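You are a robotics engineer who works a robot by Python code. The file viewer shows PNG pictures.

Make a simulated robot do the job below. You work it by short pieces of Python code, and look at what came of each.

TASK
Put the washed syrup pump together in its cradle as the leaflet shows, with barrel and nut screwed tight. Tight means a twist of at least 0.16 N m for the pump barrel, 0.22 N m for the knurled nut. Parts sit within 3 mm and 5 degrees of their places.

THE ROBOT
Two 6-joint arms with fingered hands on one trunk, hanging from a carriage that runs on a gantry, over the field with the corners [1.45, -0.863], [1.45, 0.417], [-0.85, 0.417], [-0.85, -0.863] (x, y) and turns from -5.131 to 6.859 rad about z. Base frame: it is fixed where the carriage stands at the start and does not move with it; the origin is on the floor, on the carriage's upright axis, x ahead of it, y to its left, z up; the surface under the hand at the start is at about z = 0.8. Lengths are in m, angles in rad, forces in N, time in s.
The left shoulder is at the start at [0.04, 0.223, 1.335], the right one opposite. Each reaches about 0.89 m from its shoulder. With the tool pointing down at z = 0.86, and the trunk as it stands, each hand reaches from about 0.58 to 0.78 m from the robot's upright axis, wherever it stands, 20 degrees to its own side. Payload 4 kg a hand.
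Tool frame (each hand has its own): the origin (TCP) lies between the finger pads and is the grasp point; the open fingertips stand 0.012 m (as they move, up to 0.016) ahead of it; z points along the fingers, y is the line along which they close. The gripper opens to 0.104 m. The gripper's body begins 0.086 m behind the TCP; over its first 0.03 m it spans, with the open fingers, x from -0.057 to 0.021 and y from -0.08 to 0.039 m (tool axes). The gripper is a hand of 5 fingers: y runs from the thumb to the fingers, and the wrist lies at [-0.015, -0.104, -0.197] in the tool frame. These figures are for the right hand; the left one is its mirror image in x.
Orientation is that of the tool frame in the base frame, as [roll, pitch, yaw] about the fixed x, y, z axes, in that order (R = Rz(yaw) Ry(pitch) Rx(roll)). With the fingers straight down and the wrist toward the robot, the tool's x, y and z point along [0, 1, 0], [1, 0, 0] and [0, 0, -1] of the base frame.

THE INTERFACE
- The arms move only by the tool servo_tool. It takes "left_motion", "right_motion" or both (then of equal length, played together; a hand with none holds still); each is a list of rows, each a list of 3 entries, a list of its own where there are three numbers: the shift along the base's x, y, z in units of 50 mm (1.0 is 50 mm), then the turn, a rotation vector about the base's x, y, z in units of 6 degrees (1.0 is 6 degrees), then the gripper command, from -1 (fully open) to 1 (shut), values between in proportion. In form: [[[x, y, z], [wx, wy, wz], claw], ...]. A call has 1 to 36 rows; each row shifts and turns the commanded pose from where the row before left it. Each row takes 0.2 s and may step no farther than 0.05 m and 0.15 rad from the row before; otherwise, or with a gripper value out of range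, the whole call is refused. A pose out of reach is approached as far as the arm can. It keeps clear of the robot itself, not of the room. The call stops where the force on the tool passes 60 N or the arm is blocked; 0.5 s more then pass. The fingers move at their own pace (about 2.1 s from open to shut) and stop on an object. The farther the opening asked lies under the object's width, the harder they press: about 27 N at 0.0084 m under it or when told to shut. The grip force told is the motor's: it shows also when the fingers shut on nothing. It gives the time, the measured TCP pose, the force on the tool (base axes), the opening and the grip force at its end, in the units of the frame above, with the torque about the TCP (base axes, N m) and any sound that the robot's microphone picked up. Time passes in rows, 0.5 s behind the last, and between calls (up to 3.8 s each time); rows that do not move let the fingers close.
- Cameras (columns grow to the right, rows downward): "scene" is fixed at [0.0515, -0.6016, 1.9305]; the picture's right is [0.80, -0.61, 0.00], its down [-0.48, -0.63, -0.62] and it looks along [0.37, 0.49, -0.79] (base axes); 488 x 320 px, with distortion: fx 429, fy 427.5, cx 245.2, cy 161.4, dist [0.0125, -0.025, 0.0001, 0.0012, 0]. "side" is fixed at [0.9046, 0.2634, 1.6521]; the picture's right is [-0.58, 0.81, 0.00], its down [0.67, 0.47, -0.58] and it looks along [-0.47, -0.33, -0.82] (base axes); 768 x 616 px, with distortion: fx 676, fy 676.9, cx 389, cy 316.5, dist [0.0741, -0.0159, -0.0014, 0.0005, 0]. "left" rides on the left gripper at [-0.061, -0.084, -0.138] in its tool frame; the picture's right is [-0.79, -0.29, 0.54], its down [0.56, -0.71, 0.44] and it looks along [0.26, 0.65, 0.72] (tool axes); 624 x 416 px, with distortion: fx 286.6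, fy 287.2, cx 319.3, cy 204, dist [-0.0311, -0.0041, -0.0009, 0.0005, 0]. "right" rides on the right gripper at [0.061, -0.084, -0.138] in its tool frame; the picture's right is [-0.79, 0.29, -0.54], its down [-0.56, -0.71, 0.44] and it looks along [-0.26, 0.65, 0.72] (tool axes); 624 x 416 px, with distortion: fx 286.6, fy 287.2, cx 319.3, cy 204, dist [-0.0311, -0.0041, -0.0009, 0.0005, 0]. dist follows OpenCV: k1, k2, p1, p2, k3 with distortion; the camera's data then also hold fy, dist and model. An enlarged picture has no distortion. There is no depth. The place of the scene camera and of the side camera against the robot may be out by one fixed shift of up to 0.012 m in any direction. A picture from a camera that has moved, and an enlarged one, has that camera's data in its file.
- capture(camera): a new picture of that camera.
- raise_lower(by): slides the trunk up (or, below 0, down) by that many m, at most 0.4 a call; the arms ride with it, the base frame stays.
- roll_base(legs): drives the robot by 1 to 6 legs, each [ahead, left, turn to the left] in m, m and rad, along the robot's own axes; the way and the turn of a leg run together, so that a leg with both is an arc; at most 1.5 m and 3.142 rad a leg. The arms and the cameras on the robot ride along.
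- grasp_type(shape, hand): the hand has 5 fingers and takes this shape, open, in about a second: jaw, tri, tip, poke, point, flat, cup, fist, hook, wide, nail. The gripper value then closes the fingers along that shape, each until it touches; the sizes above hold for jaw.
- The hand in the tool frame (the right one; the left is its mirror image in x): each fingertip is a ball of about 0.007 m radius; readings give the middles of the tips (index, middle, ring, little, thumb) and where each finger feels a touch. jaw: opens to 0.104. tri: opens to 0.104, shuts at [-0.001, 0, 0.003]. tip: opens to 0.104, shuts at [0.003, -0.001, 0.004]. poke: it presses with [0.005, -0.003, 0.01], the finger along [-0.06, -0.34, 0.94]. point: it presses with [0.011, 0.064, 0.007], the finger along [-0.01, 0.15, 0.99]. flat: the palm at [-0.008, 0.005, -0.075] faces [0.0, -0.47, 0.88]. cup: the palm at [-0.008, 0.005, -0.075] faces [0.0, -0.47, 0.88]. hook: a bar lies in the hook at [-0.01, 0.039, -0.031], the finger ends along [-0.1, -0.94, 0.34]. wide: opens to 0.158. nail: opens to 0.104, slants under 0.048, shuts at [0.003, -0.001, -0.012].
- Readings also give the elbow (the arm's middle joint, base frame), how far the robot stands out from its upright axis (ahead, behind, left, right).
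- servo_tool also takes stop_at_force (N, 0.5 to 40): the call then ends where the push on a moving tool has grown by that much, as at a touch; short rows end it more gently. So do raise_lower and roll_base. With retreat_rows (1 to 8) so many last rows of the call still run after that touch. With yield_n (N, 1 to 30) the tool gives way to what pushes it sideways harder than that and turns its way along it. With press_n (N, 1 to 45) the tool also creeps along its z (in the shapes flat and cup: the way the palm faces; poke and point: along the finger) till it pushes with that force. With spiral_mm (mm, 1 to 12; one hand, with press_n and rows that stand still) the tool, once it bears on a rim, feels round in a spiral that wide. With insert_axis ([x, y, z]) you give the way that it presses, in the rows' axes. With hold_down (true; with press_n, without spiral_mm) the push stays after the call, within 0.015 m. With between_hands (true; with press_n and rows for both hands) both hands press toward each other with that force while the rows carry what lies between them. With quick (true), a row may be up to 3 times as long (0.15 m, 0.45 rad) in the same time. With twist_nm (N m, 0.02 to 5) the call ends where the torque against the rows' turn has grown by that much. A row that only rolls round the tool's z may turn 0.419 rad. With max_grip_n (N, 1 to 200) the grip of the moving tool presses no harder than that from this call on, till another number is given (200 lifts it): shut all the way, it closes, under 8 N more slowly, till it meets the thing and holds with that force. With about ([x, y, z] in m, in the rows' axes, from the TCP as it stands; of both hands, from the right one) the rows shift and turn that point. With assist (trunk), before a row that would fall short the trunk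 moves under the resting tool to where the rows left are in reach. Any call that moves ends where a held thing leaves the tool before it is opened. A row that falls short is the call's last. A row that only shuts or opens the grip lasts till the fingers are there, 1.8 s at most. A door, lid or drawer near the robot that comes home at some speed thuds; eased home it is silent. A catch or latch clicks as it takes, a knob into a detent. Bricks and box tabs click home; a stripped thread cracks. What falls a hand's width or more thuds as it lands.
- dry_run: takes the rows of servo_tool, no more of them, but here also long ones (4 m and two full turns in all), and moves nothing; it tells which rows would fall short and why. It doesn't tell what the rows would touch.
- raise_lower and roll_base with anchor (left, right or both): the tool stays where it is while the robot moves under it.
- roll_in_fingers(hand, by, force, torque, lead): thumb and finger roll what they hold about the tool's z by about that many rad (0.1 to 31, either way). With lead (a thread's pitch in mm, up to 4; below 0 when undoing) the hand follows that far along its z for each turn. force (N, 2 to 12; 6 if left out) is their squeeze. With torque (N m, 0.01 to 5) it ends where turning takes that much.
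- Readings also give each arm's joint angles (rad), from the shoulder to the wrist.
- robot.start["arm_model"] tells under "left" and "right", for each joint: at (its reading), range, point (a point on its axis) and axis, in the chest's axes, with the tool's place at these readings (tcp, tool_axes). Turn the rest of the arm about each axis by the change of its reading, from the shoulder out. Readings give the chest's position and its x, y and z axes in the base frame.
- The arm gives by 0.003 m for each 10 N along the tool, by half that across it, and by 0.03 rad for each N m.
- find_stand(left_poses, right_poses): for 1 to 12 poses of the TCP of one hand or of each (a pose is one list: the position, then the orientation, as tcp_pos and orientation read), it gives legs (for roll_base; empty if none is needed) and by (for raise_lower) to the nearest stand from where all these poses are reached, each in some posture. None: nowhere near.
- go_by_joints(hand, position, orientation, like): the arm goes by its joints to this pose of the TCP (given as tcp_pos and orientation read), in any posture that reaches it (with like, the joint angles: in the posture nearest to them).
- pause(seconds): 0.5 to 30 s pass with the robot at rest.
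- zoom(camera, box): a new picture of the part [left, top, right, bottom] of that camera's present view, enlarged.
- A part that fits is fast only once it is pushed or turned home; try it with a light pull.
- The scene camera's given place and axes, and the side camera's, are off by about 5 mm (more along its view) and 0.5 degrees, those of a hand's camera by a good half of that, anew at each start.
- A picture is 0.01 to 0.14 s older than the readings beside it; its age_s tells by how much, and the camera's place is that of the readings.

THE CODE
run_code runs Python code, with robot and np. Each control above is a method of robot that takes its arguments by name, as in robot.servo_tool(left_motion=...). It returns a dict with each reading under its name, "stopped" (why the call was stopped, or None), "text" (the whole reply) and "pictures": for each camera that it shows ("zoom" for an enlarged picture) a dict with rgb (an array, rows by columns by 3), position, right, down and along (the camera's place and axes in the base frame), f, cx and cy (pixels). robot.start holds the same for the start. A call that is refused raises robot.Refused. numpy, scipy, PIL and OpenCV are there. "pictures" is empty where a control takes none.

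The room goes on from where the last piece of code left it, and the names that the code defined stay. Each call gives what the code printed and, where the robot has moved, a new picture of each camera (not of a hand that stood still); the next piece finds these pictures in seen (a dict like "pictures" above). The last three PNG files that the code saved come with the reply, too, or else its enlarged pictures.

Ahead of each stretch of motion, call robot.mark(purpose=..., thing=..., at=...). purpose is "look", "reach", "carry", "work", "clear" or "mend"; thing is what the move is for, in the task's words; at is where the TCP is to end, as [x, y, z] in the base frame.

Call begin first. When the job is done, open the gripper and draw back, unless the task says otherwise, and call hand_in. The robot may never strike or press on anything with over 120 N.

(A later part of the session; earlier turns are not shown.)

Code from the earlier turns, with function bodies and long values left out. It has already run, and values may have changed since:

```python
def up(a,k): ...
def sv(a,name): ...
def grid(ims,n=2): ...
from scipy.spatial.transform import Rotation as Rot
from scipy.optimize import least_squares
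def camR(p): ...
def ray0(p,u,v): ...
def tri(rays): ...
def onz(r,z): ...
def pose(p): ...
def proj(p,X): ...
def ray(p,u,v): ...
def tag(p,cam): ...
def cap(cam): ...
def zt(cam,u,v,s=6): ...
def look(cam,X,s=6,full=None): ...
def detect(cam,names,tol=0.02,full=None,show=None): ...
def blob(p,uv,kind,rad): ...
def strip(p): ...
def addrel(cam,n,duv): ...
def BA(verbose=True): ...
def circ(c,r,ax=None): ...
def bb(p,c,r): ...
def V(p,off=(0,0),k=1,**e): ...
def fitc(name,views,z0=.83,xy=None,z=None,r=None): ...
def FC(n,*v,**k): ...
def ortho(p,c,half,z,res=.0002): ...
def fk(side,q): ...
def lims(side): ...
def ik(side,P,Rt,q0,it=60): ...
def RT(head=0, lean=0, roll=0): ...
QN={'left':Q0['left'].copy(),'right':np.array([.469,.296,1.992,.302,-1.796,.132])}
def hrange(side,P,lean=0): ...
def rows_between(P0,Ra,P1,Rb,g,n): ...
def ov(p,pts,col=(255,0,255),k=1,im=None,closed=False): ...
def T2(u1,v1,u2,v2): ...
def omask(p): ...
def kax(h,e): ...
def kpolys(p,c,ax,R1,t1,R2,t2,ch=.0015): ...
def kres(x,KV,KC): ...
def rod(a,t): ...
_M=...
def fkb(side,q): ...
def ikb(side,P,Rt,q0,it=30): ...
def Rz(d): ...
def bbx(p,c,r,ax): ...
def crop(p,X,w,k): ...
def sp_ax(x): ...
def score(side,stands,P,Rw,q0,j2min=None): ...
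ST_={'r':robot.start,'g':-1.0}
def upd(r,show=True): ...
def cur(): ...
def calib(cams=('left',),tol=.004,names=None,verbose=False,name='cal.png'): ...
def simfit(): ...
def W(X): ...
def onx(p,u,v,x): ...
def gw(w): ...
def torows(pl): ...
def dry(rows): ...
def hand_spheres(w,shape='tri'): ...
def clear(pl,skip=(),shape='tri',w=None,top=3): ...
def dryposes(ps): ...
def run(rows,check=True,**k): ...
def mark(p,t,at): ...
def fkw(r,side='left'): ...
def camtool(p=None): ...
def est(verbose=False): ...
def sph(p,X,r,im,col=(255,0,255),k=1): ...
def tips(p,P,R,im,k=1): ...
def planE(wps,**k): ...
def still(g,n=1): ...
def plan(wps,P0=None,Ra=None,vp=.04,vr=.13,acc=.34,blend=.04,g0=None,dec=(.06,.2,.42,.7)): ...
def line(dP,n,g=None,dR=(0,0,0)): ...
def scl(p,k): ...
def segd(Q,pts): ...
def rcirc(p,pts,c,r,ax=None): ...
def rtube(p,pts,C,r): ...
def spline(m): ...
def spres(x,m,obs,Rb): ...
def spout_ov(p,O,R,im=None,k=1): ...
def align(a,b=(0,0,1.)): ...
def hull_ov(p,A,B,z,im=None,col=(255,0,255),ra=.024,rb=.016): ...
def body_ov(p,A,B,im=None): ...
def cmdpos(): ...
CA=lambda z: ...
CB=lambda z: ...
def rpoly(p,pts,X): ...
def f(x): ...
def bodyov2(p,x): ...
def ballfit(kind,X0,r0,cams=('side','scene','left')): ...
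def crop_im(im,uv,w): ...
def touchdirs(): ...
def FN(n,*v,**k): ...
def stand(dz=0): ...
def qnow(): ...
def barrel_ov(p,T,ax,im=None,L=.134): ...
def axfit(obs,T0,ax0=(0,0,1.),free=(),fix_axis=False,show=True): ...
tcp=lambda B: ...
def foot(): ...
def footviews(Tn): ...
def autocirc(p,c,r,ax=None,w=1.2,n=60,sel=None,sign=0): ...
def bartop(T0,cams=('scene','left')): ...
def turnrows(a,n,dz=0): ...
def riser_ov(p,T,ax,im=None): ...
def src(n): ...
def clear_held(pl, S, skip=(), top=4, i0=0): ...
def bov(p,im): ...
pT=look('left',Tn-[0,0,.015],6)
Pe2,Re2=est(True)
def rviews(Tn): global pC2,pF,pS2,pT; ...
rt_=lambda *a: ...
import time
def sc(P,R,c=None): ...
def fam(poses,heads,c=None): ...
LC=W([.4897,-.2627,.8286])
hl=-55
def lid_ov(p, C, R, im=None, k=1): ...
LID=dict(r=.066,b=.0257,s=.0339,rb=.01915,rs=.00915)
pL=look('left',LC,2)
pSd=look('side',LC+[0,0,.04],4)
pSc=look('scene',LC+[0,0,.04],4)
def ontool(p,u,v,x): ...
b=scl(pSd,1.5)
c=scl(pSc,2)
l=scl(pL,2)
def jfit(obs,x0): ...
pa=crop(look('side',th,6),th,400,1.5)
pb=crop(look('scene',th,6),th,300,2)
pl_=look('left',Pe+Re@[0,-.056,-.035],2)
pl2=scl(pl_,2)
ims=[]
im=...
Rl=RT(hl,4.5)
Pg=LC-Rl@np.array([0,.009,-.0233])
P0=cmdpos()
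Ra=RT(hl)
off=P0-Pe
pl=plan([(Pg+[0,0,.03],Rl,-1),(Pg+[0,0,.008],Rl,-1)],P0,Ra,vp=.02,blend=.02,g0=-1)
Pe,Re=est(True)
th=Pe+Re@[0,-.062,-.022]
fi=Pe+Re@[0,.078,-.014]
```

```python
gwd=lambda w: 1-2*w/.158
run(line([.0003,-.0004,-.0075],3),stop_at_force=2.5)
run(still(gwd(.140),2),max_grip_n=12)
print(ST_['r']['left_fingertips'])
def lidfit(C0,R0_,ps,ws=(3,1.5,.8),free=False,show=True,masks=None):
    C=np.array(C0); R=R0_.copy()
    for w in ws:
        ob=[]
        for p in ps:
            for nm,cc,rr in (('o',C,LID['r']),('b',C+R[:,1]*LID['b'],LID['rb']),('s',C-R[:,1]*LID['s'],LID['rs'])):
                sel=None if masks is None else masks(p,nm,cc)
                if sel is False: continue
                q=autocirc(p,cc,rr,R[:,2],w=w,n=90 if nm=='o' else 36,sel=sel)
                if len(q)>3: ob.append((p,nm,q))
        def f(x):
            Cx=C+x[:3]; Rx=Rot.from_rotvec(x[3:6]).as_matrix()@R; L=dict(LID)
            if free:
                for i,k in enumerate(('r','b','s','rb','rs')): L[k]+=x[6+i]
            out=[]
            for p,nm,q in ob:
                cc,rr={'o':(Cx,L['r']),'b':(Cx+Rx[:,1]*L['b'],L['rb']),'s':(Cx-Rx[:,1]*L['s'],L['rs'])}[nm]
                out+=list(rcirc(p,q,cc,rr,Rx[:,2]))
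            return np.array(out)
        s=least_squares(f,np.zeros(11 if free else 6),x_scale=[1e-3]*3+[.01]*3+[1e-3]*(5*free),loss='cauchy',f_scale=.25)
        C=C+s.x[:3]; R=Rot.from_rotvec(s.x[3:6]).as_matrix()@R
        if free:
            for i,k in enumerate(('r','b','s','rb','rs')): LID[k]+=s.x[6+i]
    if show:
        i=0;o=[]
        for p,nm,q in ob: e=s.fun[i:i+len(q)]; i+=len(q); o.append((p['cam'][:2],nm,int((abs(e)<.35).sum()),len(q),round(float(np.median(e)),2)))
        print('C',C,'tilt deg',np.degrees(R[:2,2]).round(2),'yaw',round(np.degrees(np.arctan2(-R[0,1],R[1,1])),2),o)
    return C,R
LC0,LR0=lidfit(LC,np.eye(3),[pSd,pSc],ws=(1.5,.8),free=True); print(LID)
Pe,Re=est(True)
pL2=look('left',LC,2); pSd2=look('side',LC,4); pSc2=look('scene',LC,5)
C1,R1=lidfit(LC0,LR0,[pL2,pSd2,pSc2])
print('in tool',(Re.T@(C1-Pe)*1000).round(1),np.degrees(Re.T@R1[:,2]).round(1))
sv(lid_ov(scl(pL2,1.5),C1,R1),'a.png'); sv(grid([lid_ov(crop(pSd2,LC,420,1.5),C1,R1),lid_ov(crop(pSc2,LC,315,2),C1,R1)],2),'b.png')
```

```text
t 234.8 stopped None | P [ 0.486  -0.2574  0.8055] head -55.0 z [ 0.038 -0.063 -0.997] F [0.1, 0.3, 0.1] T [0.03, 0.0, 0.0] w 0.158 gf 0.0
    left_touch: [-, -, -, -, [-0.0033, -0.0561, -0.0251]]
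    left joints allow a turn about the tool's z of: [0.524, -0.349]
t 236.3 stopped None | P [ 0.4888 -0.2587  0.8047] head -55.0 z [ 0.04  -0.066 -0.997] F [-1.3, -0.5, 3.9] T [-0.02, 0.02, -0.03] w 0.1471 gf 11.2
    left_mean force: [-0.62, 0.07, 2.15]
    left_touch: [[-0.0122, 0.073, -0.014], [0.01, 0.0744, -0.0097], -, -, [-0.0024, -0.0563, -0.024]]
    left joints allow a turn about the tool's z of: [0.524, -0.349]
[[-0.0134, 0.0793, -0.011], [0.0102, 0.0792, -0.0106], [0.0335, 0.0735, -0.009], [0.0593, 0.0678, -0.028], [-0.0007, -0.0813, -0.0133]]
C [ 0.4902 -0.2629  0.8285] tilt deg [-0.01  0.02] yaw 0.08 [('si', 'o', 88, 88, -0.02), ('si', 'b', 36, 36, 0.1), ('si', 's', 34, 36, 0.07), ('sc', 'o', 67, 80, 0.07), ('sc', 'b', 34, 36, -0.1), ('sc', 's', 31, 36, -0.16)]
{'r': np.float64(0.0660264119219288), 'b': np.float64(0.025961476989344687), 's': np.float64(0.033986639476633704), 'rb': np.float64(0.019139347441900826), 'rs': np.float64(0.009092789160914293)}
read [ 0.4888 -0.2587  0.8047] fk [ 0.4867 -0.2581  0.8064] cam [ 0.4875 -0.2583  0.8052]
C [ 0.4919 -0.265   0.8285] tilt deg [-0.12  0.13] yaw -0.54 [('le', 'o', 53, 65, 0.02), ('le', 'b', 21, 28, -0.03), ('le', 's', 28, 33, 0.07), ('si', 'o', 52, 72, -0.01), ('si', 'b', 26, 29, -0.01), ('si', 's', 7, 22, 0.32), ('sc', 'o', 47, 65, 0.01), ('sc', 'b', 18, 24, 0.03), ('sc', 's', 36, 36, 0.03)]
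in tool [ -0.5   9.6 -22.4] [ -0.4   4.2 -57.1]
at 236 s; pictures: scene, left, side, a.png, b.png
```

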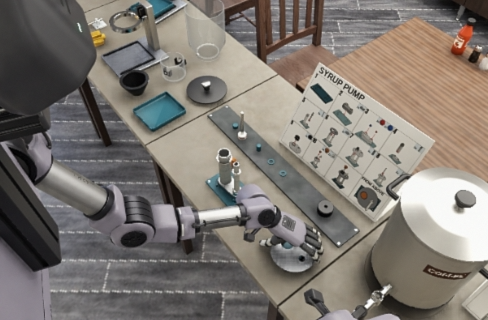

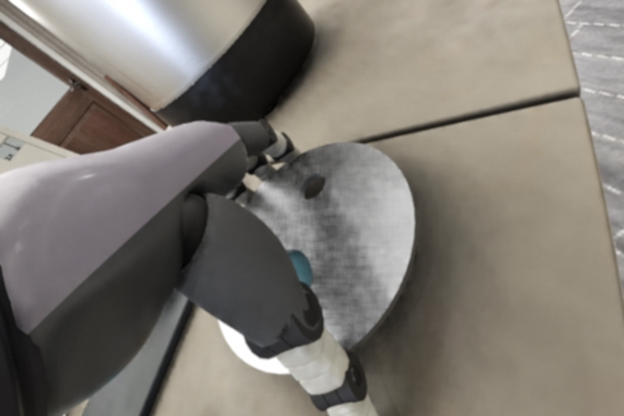

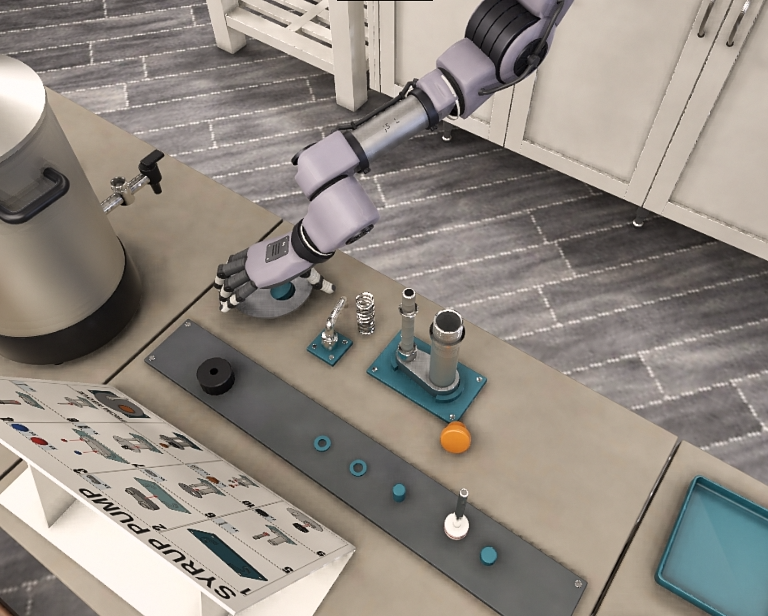

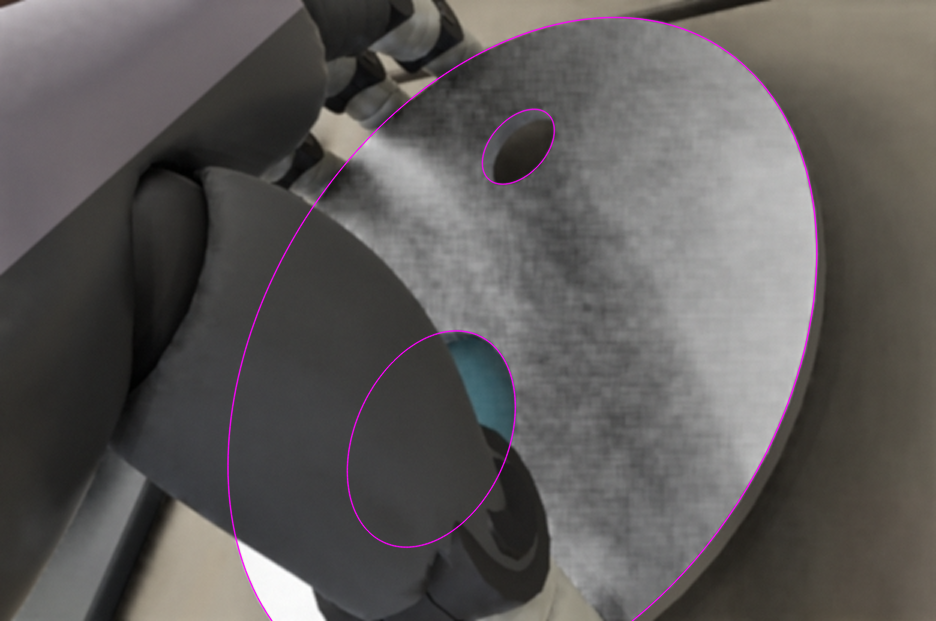

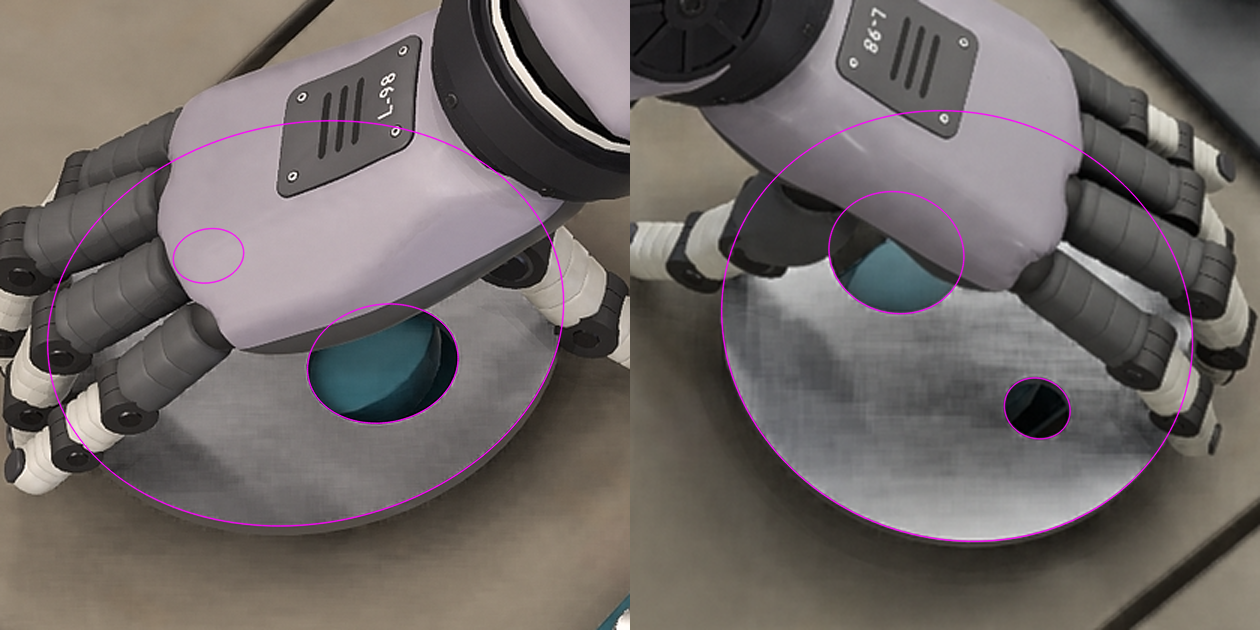

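```python
def lid_in_tool(Ct,Rt,show=True):
    p=look('left',est()[0]+est()[1]@Ct,2); Pc_,Rc_=camtool(p) if False else est()
    C,R=lidfit(Pc_+Rc_@Ct,Rc_@Rt,[p],show=show,masks=vis)
    return Rc_.T@(C-Pc_),Rc_.T@R,p,C,R
def vis(p,nm,cc):
    if p['cam']!='left': return None
    Pq,Rq=est() if 'PQ' not in globals() else PQ
    def sel(dX,nn):
        t=Rq.T@(cc+dX-Pq); return t[0]<(-.004 if nm!='s' else 1)
    return sel
PQ=(Pe,Re)
Ct0,Rt0=Re.T@(C1-Pe),Re.T@R1
mark('carry','lid',[.477,.025,.925])
run(line([0,0,.008],4)+still(ST_['g'],3))
PQ=est(True); Ct1,Rt1,p,C2,R2=lid_in_tool(Ct0,Rt0)
print('in tool',(Ct0*1000).round(1),np.degrees(Rt0[:2,2]).round(2),'->',(Ct1*1000).round(1),np.degrees(Rt1[:2,2]).round(2)); print(ST_['r']['left_fingertips'])
sv(lid_ov(scl(p,1.5),C2,R2),'a.png')
pSd2=look('side',LC,4); pSc2=look('scene',LC,5)
sv(grid([lid_ov(crop(pSd2,LC,420,1.5),C2,R2),lid_ov(crop(pSc2,LC,315,2),C2,R2)],2),'b.png')
```

```text
t 238.2 stopped None | P [ 0.4876 -0.2592  0.8141] head -54.9 z [ 0.035 -0.063 -0.997] F [1.3, -1.1, 4.0] T [0.08, 0.08, -0.02] w 0.1391 gf 1.2
    left_mean force: [0.74, -1.11, 3.42]
    left_touch: [[-0.012, 0.0685, -0.0114], [0.0102, 0.0689, -0.0072], -, -, [-0.0017, -0.0614, -0.0161]]
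    left joints allow a turn about the tool's z of: [0.698, -0.349]
read [ 0.4876 -0.2592  0.8141] fk [ 0.4867 -0.2585  0.8142] cam [ 0.4864 -0.2579  0.8119]
C [ 0.4912 -0.2661  0.8369] tilt deg [-3.1  -2.51] yaw -2.34 [('le', 'o', 18, 31, 0.0), ('le', 's', 18, 28, 0.02)]
in tool [ -0.5   9.6 -22.4] [-0.36  4.22] -> [ -1.   10.3 -22.8] [-4.41  4.37]
[[-0.0124, 0.0761, -0.0082], [0.0105, 0.075, -0.0062], [0.0327, 0.0693, -0.0047], [0.0569, 0.0639, -0.0258], [-0.0003, -0.0791, -0.0106]]
at 238 s; pictures: scene, left, side, a.png, b.png
```

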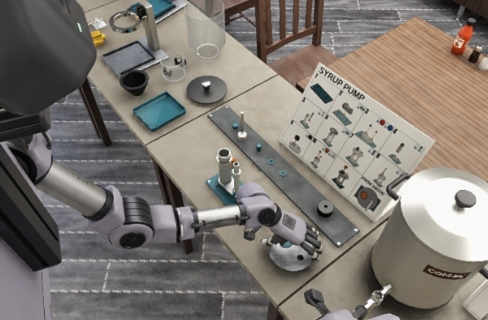

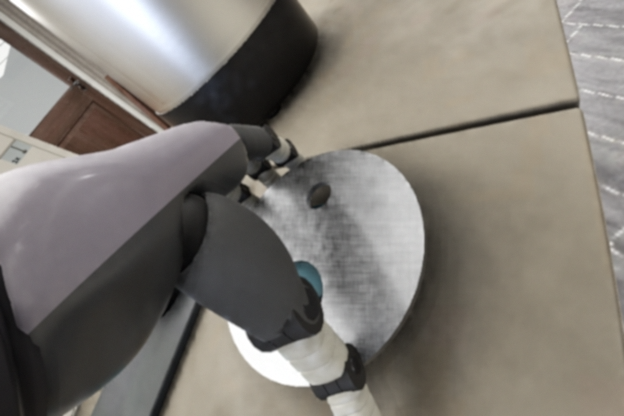

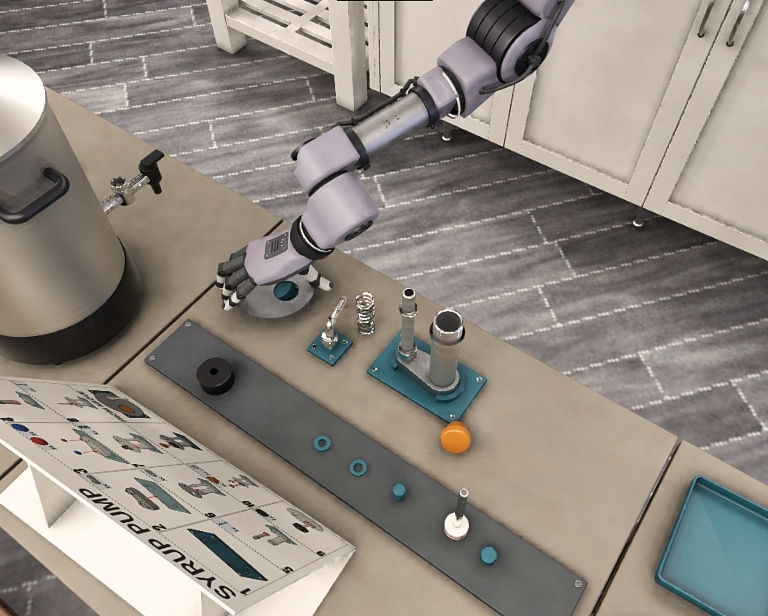

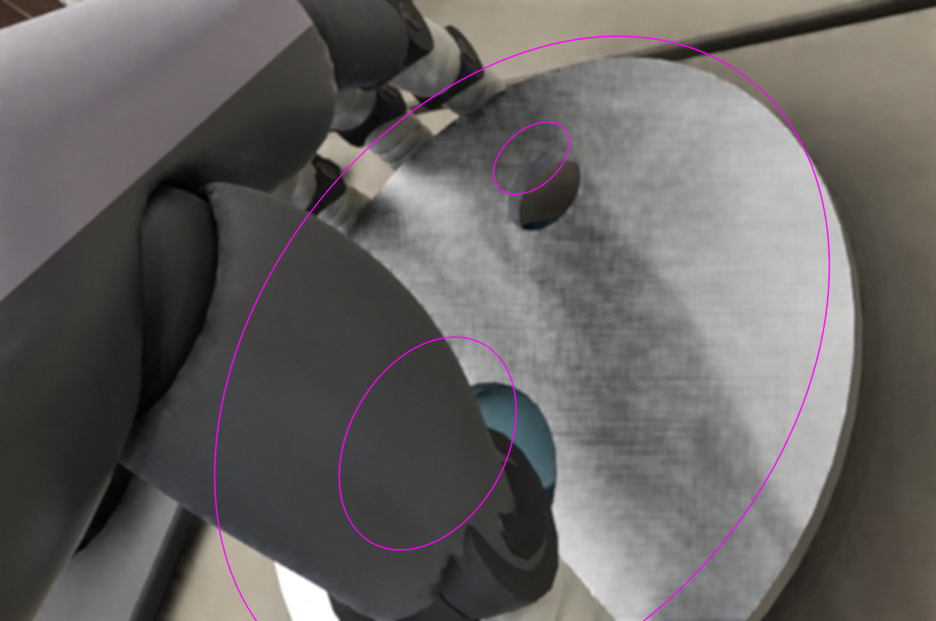

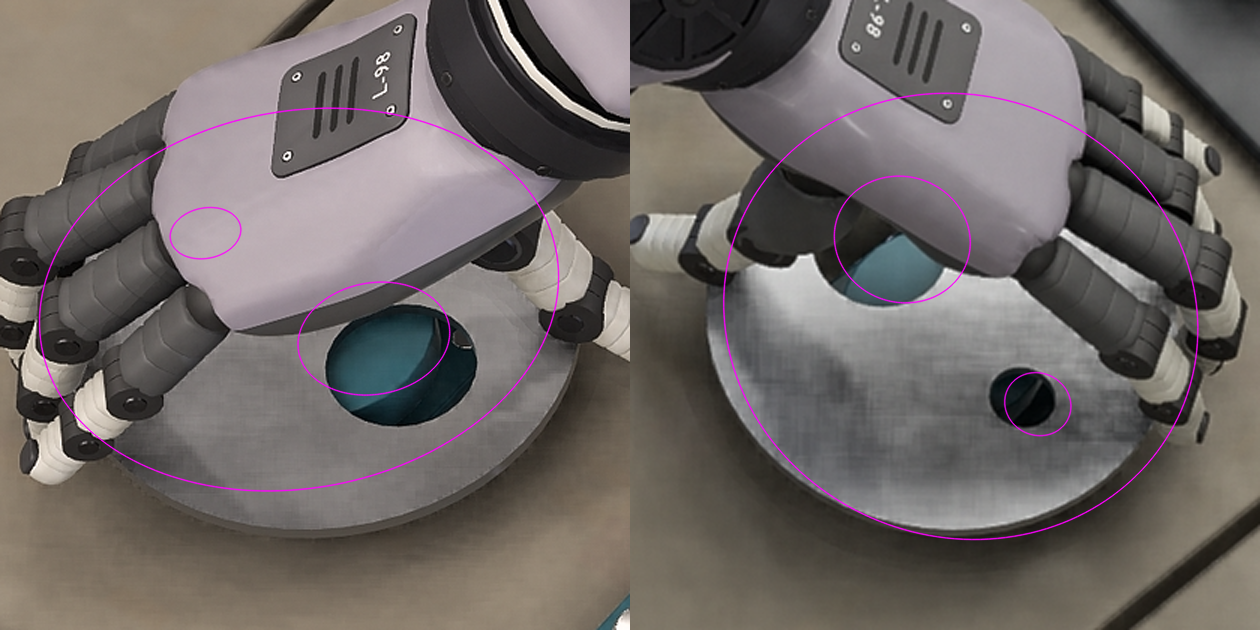

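```python
print(_M['left'][5].round(2)); print(robot.start['arm_model']['left'])
s0=stand()
def pinchpose(C,psi,lean,ins=.015):
    u=np.array([np.cos(np.radians(psi)),np.sin(np.radians(psi)),0]); return np.array(C)-u*(.066-ins+.003),RT(psi,lean)
def iks(P,R,st,seeds=None):
    out=[]
    for q0 in (seeds or [QN['left'],[.2,.1,1.9,.1,.6,0],[-.2,.1,2.0,1.2,1.0,-1.2],[-.2,.1,2.0,-1.2,1.0,1.2]]):
        m,q,pts=score('left',[st],P,R,np.array(q0,float))
        if m[0]>-1: out.append((q[0].round(2),pts[0]))
    return out
for dz in (0,-.1,-.2):
  for psi in (0,-25,-45):
    st=stand(dz)
    for nm,C,ln in (('pick',[.49,-.263,.822],70),('place',[.48,.017,.946],92),('hover',[.48,.017,.99],92)):
        P,R=pinchpose(C,psi,ln); o=iks(P,R,st)
        print(dz,psi,nm,[list(map(float,q)) for q,_ in o[:2]],o[0][1][[2,4]].round(2).tolist() if o else '')
```

```text
[[-1.15  2.97]
 [-0.4   2.57]
 [ 0.03  2.51]
 [-2.86  2.86]
 [-2.01  2.01]
 [-3.    3.  ]]
{'at': [0.44506, 0.13352, 0.0, 1.99596, 0.13387, -1.79141, 0.05585], 'range': [[-1.15192, 2.96706], [-0.40143, 2.56563], [0.0, 0.0], [0.03491, 2.51327], [-2.86234, 2.86234], [-2.00713, 2.00713], [-3.00197, 3.00197]], 'point': [[0.04, 0.1524, 0.0], [0.04, 0.223, 0.0], [0.084, 0.2367, -0.0923], [0.2141, 0.2688, -0.2948], [0.3011, 0.267, -0.2389], [0.4396, 0.318, -0.0769], [0.4727, 0.318, -0.1208]], 'axis': [[0.0, -1.0, 0.0], [0.9026, 0.0, 0.4305], [0.0, 0.0, 0.0], [0.0573, -0.9911, -0.1201], [-0.6463, 0.0549, -0.7611], [-0.0447, -0.9984, -0.034], [-0.6018, -0.0002, 0.7986]], 'slides': [False, False, False, False, False, False, False], 'tcp': [0.544, 0.3031, -0.2741], 'tool_axes': [[0.0002, 1.0, 0.0005], [1.0, -0.0002, 0.0], [0.0, 0.0005, -1.0]]}
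0 0 pick [] 
0 0 place [[-0.06, 0.08, 0.86, 0.31, 1.46, -0.18], [-0.06, 0.08, 0.86, 0.31, 1.46, -0.18]] [[0.03, 0.02, 1.08], [0.23, 0.03, 0.83]]
0 0 hover [[-0.19, 0.1, 1.2, 0.34, 1.27, -0.25], [-0.19, 0.1, 1.2, 0.34, 1.27, -0.25]] [[-0.01, 0.04, 1.08], [0.23, 0.03, 0.88]]
0 -25 pick [] 
0 -25 place [[0.13, 0.24, 0.39, 0.04, 1.74, 0.29], [0.13, 0.24, 0.39, 0.04, 1.74, 0.29]] [[0.1, 0.05, 1.1], [0.26, 0.14, 0.83]]
0 -25 hover [[-0.11, 0.28, 0.94, 0.11, 1.43, 0.26], [-0.11, 0.28, 0.94, 0.11, 1.43, 0.26]] [[0.03, 0.09, 1.09], [0.26, 0.14, 0.88]]
0 -45 pick [] 
0 -45 place [] 
0 -45 hover [[0.29, 0.37, 0.15, -0.19, 1.94, 0.58], [0.29, 0.37, 0.15, -0.19, 1.94, 0.58]] [[0.16, 0.07, 1.12], [0.31, 0.2, 0.88]]
-0.1 0 pick [] 
-0.1 0 place [[-0.3, 0.12, 1.51, 0.4, 1.08, -0.33], [-0.3, 0.12, 1.51, 0.4, 1.08, -0.33]] [[-0.05, 0.05, 0.99], [0.23, 0.03, 0.83]]
-0.1 0 hover [[-0.36, 0.15, 1.72, 0.47, 0.95, -0.41], [-0.36, 0.15, 1.72, 0.47, 0.95, -0.41]] [[-0.06, 0.07, 0.99], [0.23, 0.03, 0.88]]
-0.1 -25 pick [[-0.04, -0.2, 1.02, -0.23, 0.87, -0.01], [-0.04, -0.2, 1.02, -0.23, 0.87, -0.01]] [[0.0, -0.08, 0.98], [0.25, -0.13, 0.79]]
-0.1 -25 place [[-0.26, 0.34, 1.3, 0.2, 1.21, 0.2], [-0.26, 0.34, 1.3, 0.2, 1.21, 0.2]] [[-0.01, 0.12, 1.0], [0.26, 0.14, 0.83]]
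-0.1 -25 hover [[-0.35, 0.41, 1.53, 0.29, 1.08, 0.14], [-0.35, 0.41, 1.53, 0.29, 1.08, 0.14]] [[-0.03, 0.15, 1.02], [0.26, 0.14, 0.88]]
-0.1 -45 pick [[0.05, 0.19, 1.08, 2.65, -0.92, -2.49], [0.07, -0.02, 0.84, -0.52, 1.05, 0.41]] [[0.07, 0.04, 0.99], [0.31, -0.06, 0.79]]
-0.1 -45 place [[-0.07, 0.45, 0.93, -0.02, 1.51, 0.61], [-0.07, 0.45, 0.93, -0.02, 1.51, 0.61]] [[0.06, 0.13, 1.01], [0.32, 0.2, 0.83]]
-0.1 -45 hover [[-0.19, 0.52, 1.2, 0.07, 1.34, 0.59], [-0.19, 0.52, 1.2, 0.07, 1.34, 0.59]] [[0.04, 0.16, 1.02], [0.32, 0.2, 0.88]]
-0.2 0 pick [] 
-0.2 0 place [[-0.4, 0.51, 1.68, -2.31, -1.05, 2.73], [-0.42, 0.2, 1.96, 0.61, 0.81, -0.56]] [[-0.02, 0.18, 0.93], [0.23, 0.03, 0.83]]
-0.2 0 hover [[-0.43, 0.58, 1.81, -2.18, -1.0, 2.61], [-0.46, 0.28, 2.14, 0.81, 0.72, -0.75]] [[-0.02, 0.2, 0.95], [0.23, 0.03, 0.88]]
-0.2 -25 pick [[-0.18, -0.27, 1.48, -0.44, 0.57, 0.17], [-0.18, -0.27, 1.48, -0.44, 0.57, 0.17]] [[-0.05, -0.08, 0.89], [0.25, -0.13, 0.79]]
-0.2 -25 place [[-0.45, 0.52, 1.78, 0.47, 0.94, 0.01], [-0.45, 0.52, 1.78, 0.47, 0.94, 0.01]] [[-0.04, 0.19, 0.94], [0.26, 0.14, 0.83]]
-0.2 -25 hover [[-0.53, 0.66, 1.97, 0.7, 0.89, -0.16], [-0.53, 0.66, 1.97, 0.7, 0.89, -0.16]] [[-0.03, 0.23, 0.97], [0.26, 0.14, 0.88]]
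-0.2 -45 pick [[-0.11, 0.24, 1.62, 2.49, -0.57, -2.2], [-0.08, -0.01, 1.35, -0.68, 0.76, 0.67]] [[0.03, 0.07, 0.89], [0.31, -0.06, 0.79]]
-0.2 -45 place [[-0.31, 0.63, 1.48, 0.22, 1.18, 0.53], [-0.31, 0.63, 1.48, 0.22, 1.18, 0.53]] [[0.02, 0.2, 0.95], [0.32, 0.2, 0.83]]
-0.2 -45 hover [[-0.4, 0.76, 1.67, 0.39, 1.08, 0.43], [-0.4, 0.76, 1.67, 0.39, 1.08, 0.43]] [[0.02, 0.24, 0.98], [0.32, 0.2, 0.88]]
at 238 s; pictures: none, as the robot has not moved
```

```python
t0=time.time()
XYH=np.array([[x,y,h] for x in np.arange(-.16,.001,.02) for y in np.arange(-.26,.041,.03) for h in np.arange(-50,-9,5)])
def wz(cz): return np.c_[XYH,np.full(len(XYH),cz)]
QS=np.array([-.2,.1,1.4,.1,1.0,0])
def sp(psi,cz):
    ms=[]
    for C,ln in (([.49,-.263,.822],68),([.49,-.263,.87],95),([.48,.017,.946],108),([.48,.017,1.0],95)):
        P,R=pinchpose(C,psi,ln); m,q,pts=score('left',wz(cz),P,R,QS); ms.append(m)
    return np.min(ms,0)
SP={(psi,cz):sp(psi,cz) for psi in (-5,-15,-25) for cz in (1.28,1.34)}
print(time.time()-t0)
def best(poses,heads,czs=(1.37,1.43)):
    return np.max([fam(poses,heads,wz(cz))[0] for cz in czs],0)
F2={'spring':best([([.4607,-.1045,.86],0,0),([.48,.043,1.05],0,0)],[0,-40],(1.40,1.45)),
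    'plI':best([([.48,.043,1.085],0,0),([.6416,.168,.915],10,0)],[0,-30],(1.40,1.45)),
    'nutP':best([([.6582,-.2203,.823],0,0)],[-10,-40],(1.31,1.37)),
    'spout':best([([.519,-.128,.822],0,15),([.4795,-.017,1.01],-19,15)],[-40],(1.40,1.45)),
    'knob':best([([.5466,.1064,.823],0,-30),([.48,.043,1.08],0,34)],[-64],(1.37,1.42))}
print(time.time()-t0)
for k,m in SP.items():
    for keys in (['spring','plI'],list(F2)):
        tot=np.min([m]+[F2[j] for j in keys],0); i=np.argmax(tot)
        print(k,XYH[i].round(2),round(m[i],2),{j:round(float(F2[j][i]),2) for j in F2})
```

```text
8.938269138336182
19.498126983642578
(-5, 1.28) [ -0.16  -0.14 -35.  ] -0.18 {'spring': 0.52, 'plI': 0.24, 'nutP': -1.0, 'spout': 0.5, 'knob': -1.0}
(-5, 1.28) [ -0.16  -0.26 -50.  ] 0.03 {'spring': -1.0, 'plI': -1.0, 'nutP': 0.74, 'spout': -1.0, 'knob': -1.0}
(-5, 1.34) [ -0.1   -0.26 -20.  ] -0.2 {'spring': 0.62, 'plI': -0.13, 'nutP': 0.36, 'spout': 0.5, 'knob': -1.0}
(-5, 1.34) [ -0.16  -0.26 -50.  ] 0.1 {'spring': -1.0, 'plI': -1.0, 'nutP': 0.74, 'spout': -1.0, 'knob': -1.0}
(-15, 1.28) [ -0.16   0.01 -50.  ] -0.01 {'spring': 0.44, 'plI': 0.35, 'nutP': -1.0, 'spout': 0.44, 'knob': -1.0}
(-15, 1.28) [ -0.08   0.04 -50.  ] -0.36 {'spring': 0.23, 'plI': 0.19, 'nutP': 0.45, 'spout': 0.38, 'knob': 0.09}
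(-15, 1.34) [ -0.12  -0.23 -25.  ] -0.05 {'spring': 0.52, 'plI': 0.07, 'nutP': 0.29, 'spout': 0.49, 'knob': -1.0}
(-15, 1.34) [ -0.16  -0.26 -50.  ] 0.05 {'spring': -1.0, 'plI': -1.0, 'nutP': 0.74, 'spout': -1.0, 'knob': -1.0}
(-25, 1.28) [ -0.12  -0.26 -20.  ] 0.16 {'spring': 0.7, 'plI': 0.15, 'nutP': 0.15, 'spout': 0.56, 'knob': -1.0}
(-25, 1.28) [ -0.08   0.04 -50.  ] -0.24 {'spring': 0.23, 'plI': 0.19, 'nutP': 0.45, 'spout': 0.38, 'knob': 0.09}
(-25, 1.34) [ -0.08  -0.26 -20.  ] 0.13 {'spring': 0.47, 'plI': 0.3, 'nutP': 0.5, 'spout': 0.52, 'knob': -1.0}
(-25, 1.34) [ -0.02  -0.08 -30.  ] -0.42 {'spring': 0.15, 'plI': 0.14, 'nutP': 0.36, 'spout': 0.02, 'knob': 0.0}
at 238 s; pictures: none, as the robot has not moved
```

```python
def ontool2(p,u,v,x,P,R):
    o,d=ray(p,u,v); o=R.T@(o-P); d=R.T@d; t=(x-o[0])/d[0]; return ((o+t*d)*1000).round(1)
for x in (-.010,-.011,-.012,-.013): print(x,ontool2(pT,376,325,x,Pe2,Re2))
tip=np.array([0,-.0125,.0037])
im=scl(pT,2)['rgb'].copy(); q=scl(pT,2)
im=sph(q,Pe2+Re2@tip,.007,im)
for x in (-.011,-.0123):
    j=ontool2(pT,376,325,x,Pe2,Re2)/1000; print('len',np.linalg.norm((j-tip)[1:]))
    for xx in (x,-x): im=ov(q,circ(Pe2+Re2@[xx,j[1],j[2]],.009,Re2[:,0]),(0,255,0) if x==-.011 else (255,255,0),1,im,True)
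sv(im,'a.png')
# table edge, as seen now
p=cap('side'); im=ov(scl(p,1.5),np.array([[.366,y,.8023] for y in np.linspace(-.5,.3,30)]),(255,0,255)); sv(im,'b.png')
p=cap('scene'); im=ov(scl(p,2.5),np.array([[.366,y,.8023] for y in np.linspace(-.5,.3,30)]),(255,0,255)); sv(im,'c.png')
```

```text
-0.01 [-10.  -20.7 -21.3]
-0.011 [-11.  -21.9 -23.5]
-0.012 [-12.  -23.1 -25.7]
-0.013 [-13.  -24.3 -27.9]
len 0.02877846417027844
len 0.03191880323571045
at 238 s; pictures: a.png, b.png, c.png
```

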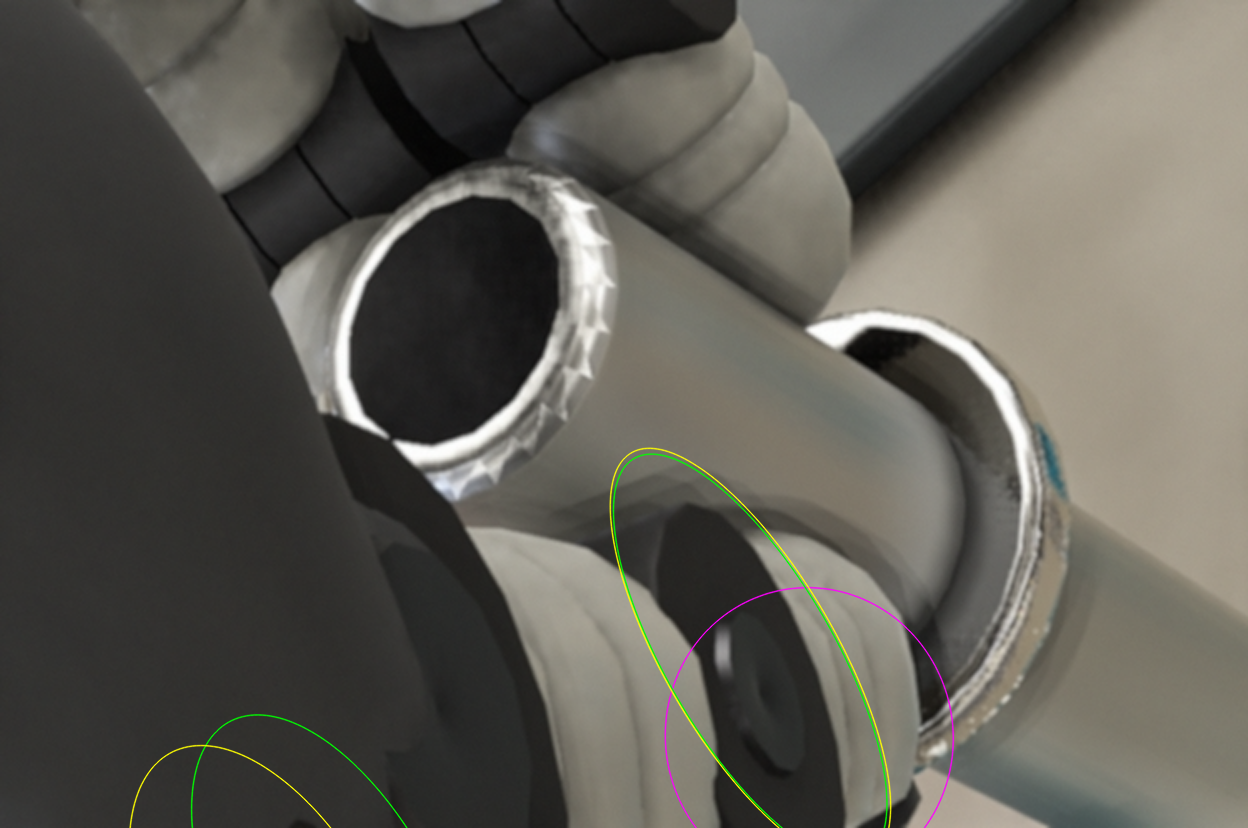

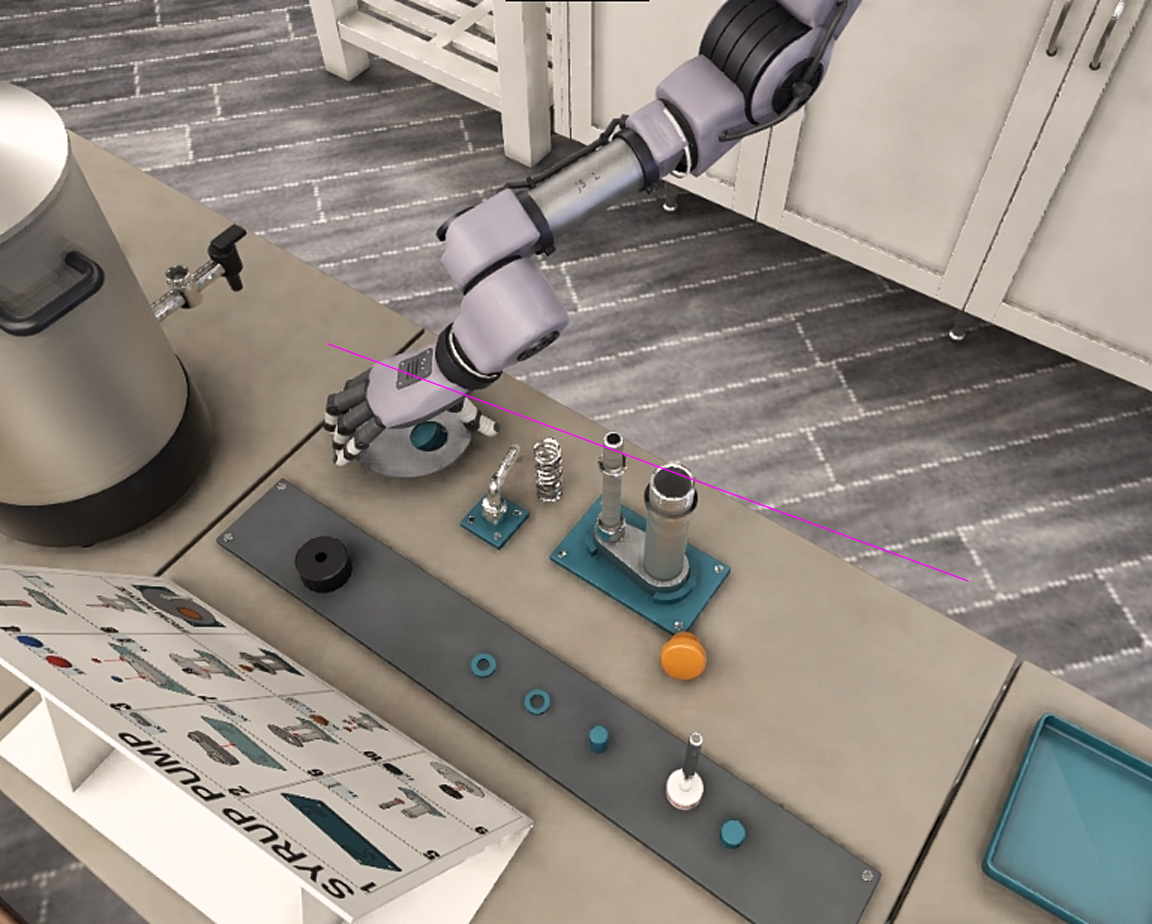

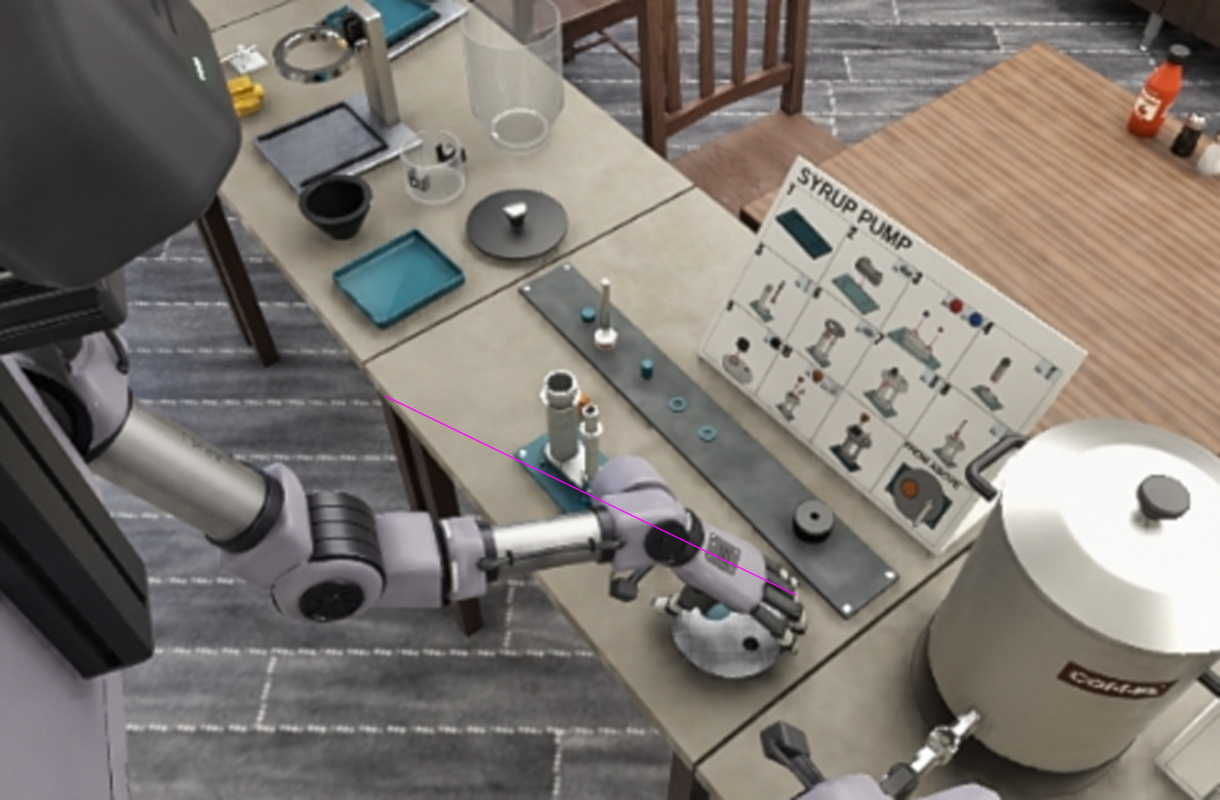

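```python
XYH=np.array([[x,y,h] for x in np.arange(-.12,-.039,.02) for y in np.arange(-.34,-.199,.02) for h in np.arange(-30,-7,2.5)])
def sp(psi,cz):
    ms=[]
    for C,ln in (([.487,-.259,.822],66),([.455,-.245,.822],66),([.487,-.259,.88],95),([.48,.017,.946],105),([.48,.017,1.0],92),([.45,.03,.946],105)):
        P,R=pinchpose(C,psi,ln,.02); m,q,pts=score('left',wz(cz),P,R,QS); ms.append(m)
    return np.array(ms)
F2={'spring':best([([.4607,-.1045,.86],0,0),([.48,.043,1.05],0,0)],[0,-30],(1.40,)),
    'plI':best([([.48,.043,1.085],0,0),([.6416,.168,.915],10,0)],[10,-10,-30],(1.35,1.40)),
    'nutP':best([([.6582,-.2203,.823],0,0)],[-10,-40],(1.35,1.40))}
for psi in (-18,-23):
  for cz in (1.31,1.33,1.35):
    M=sp(psi,cz); tot=np.min([M.min(0)]+[F2[j] for j in F2],0)
    for i in np.argsort(-tot)[:2]: print(psi,cz,XYH[i].round(2),M[:,i].round(2),{j:round(float(F2[j][i]),2) for j in F2})
p=cap('side'); E=np.array([[.366,y,.8023] for y in np.linspace(-.5,.3,30)]); sv(ov(p,E,(255,0,255)),'b.png')
p=cap('scene'); sv(ov(p,E,(255,0,255)),'c.png')
```

```text
-18 1.31 [ -0.08  -0.32 -15.  ] [0.11 0.13 0.15 0.42 0.7  0.4 ] {'spring': 0.46, 'plI': 0.2, 'nutP': 0.27}
-18 1.31 [ -0.1  -0.3 -17.5] [0.11 0.11 0.15 0.44 0.71 0.42] {'spring': 0.48, 'plI': 0.14, 'nutP': 0.1}
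-18 1.33 [ -0.08  -0.32 -15.  ] [0.13 0.14 0.16 0.33 0.75 0.32] {'spring': 0.46, 'plI': 0.2, 'nutP': 0.27}
-18 1.33 [ -0.06  -0.34 -10.  ] [0.1  0.13 0.12 0.31 0.81 0.3 ] {'spring': 0.58, 'plI': 0.35, 'nutP': 0.3}
-18 1.35 [ -0.08  -0.32 -15.  ] [0.14 0.15 0.18 0.16 0.79 0.21] {'spring': 0.46, 'plI': 0.2, 'nutP': 0.27}
-18 1.35 [ -0.04  -0.34 -10.  ] [0.1  0.12 0.12 0.2  0.78 0.2 ] {'spring': 0.48, 'plI': 0.34, 'nutP': 0.38}
-23 1.31 [ -0.08  -0.32 -15.  ] [0.23 0.24 0.23 0.36 0.73 0.35] {'spring': 0.46, 'plI': 0.2, 'nutP': 0.27}
-23 1.31 [ -0.06  -0.34 -10.  ] [0.2  0.23 0.19 0.34 0.8  0.33] {'spring': 0.58, 'plI': 0.35, 'nutP': 0.3}
-23 1.33 [ -0.08  -0.32 -15.  ] [0.23 0.25 0.23 0.25 0.78 0.26] {'spring': 0.46, 'plI': 0.2, 'nutP': 0.27}
-23 1.33 [ -0.06  -0.34 -10.  ] [0.21 0.24 0.2  0.2  0.79 0.23] {'spring': 0.58, 'plI': 0.35, 'nutP': 0.3}
-23 1.35 [ -0.06  -0.3  -15.  ] [0.14 0.15 0.16 0.2  0.76 0.2 ] {'spring': 0.38, 'plI': 0.31, 'nutP': 0.41}
-23 1.35 [ -0.08  -0.28 -17.5 ] [0.13 0.14 0.15 0.22 0.77 0.23] {'spring': 0.4, 'plI': 0.33, 'nutP': 0.28}
at 238 s; pictures: b.png, c.png
```

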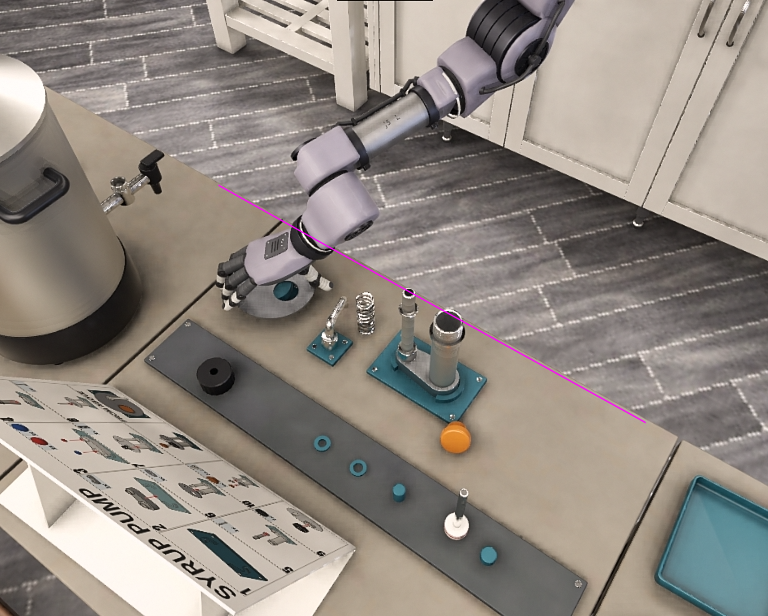

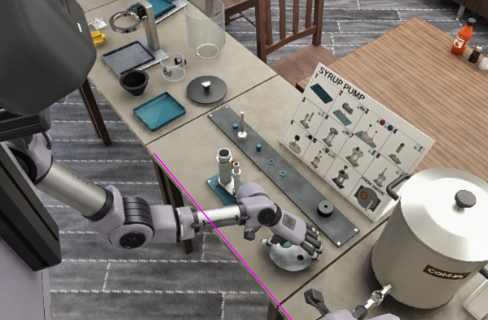

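```python
mark('mend','lid',[.487,-.258,.87])
P0=cmdpos(); Ra=RT(hl,4.5)
pl=plan([(P0+[0,0,.062],Ra,-1)],P0,Ra,vp=.025,g0=-1)
run(still(-1)+torows(pl),max_grip_n=200)
r=robot.grasp_type(shape='tri',hand='left'); ST_['g']=-1; upd(r)
t=robot.dry_run(left_motion=line([0,0,.01],1)); print(t)
pSd=look('side',LC,4); pSc=look('scene',LC,5); pL=look('left',LC,2)
C0=LC+[-.003,.004,0]
C1,R1=lidfit(C0,np.eye(3),[pSd,pSc,pL],ws=(5,3,1.5,.8))
sv(lid_ov(scl(pL,1.5),C1,R1),'a.png'); sv(grid([lid_ov(crop(pSd,LC,420,1.5),C1,R1),lid_ov(crop(pSc,LC,315,2),C1,R1)],2),'b.png')
```

```text
t 241.1 stopped None | P [ 0.4869 -0.2559  0.8749] head -54.9 z [ 0.038 -0.065 -0.997] F [0.3, -0.8, 0.5] T [-0.01, 0.02, 0.0] w 0.1576 gf 0.0
    left joints allow a turn about the tool's z of: [1.047, -0.175]
t 242.0 stopped None | P [ 0.487  -0.2559  0.8747] head -54.9 z [ 0.038 -0.065 -0.997] F [0.6, 1.0, -0.3] T [0.02, 0.0, -0.01] w 0.0971 gf 0.0
{'stopped': None, 'text': 'every row is in reach\nleft fingertips at the last pose, as now bent (base frame): [[0.512, -0.313, 0.887], [0.529, -0.301, 0.885], [0.502, -0.233, 0.934], [0.513, -0.221, 0.94], [0.452, -0.208, 0.879]]', 'every row is in reach': '', 'left fingertips at the last pose, as now bent (base frame)': [[0.512, -0.313, 0.887], [0.529, -0.301, 0.885], [0.502, -0.233, 0.934], [0.513, -0.221, 0.94], [0.452, -0.208, 0.879]], 'pictures': {}}
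C [ 0.4891 -0.2606  0.8288] tilt deg [0.07 0.67] yaw -0.33 [('si', 'o', 54, 82, -0.12), ('si', 'b', 35, 36, 0.04), ('si', 's', 7, 23, 0.48), ('sc', 'o', 61, 72, 0.05), ('sc', 'b', 24, 36, -0.08), ('sc', 's', 34, 36, -0.04), ('le', 'o', 45, 71, 0.09), ('le', 'b', 23, 33, 0.08), ('le', 's', 27, 36, -0.05)]
at 242 s; pictures: scene, left, side, a.png, b.png
```

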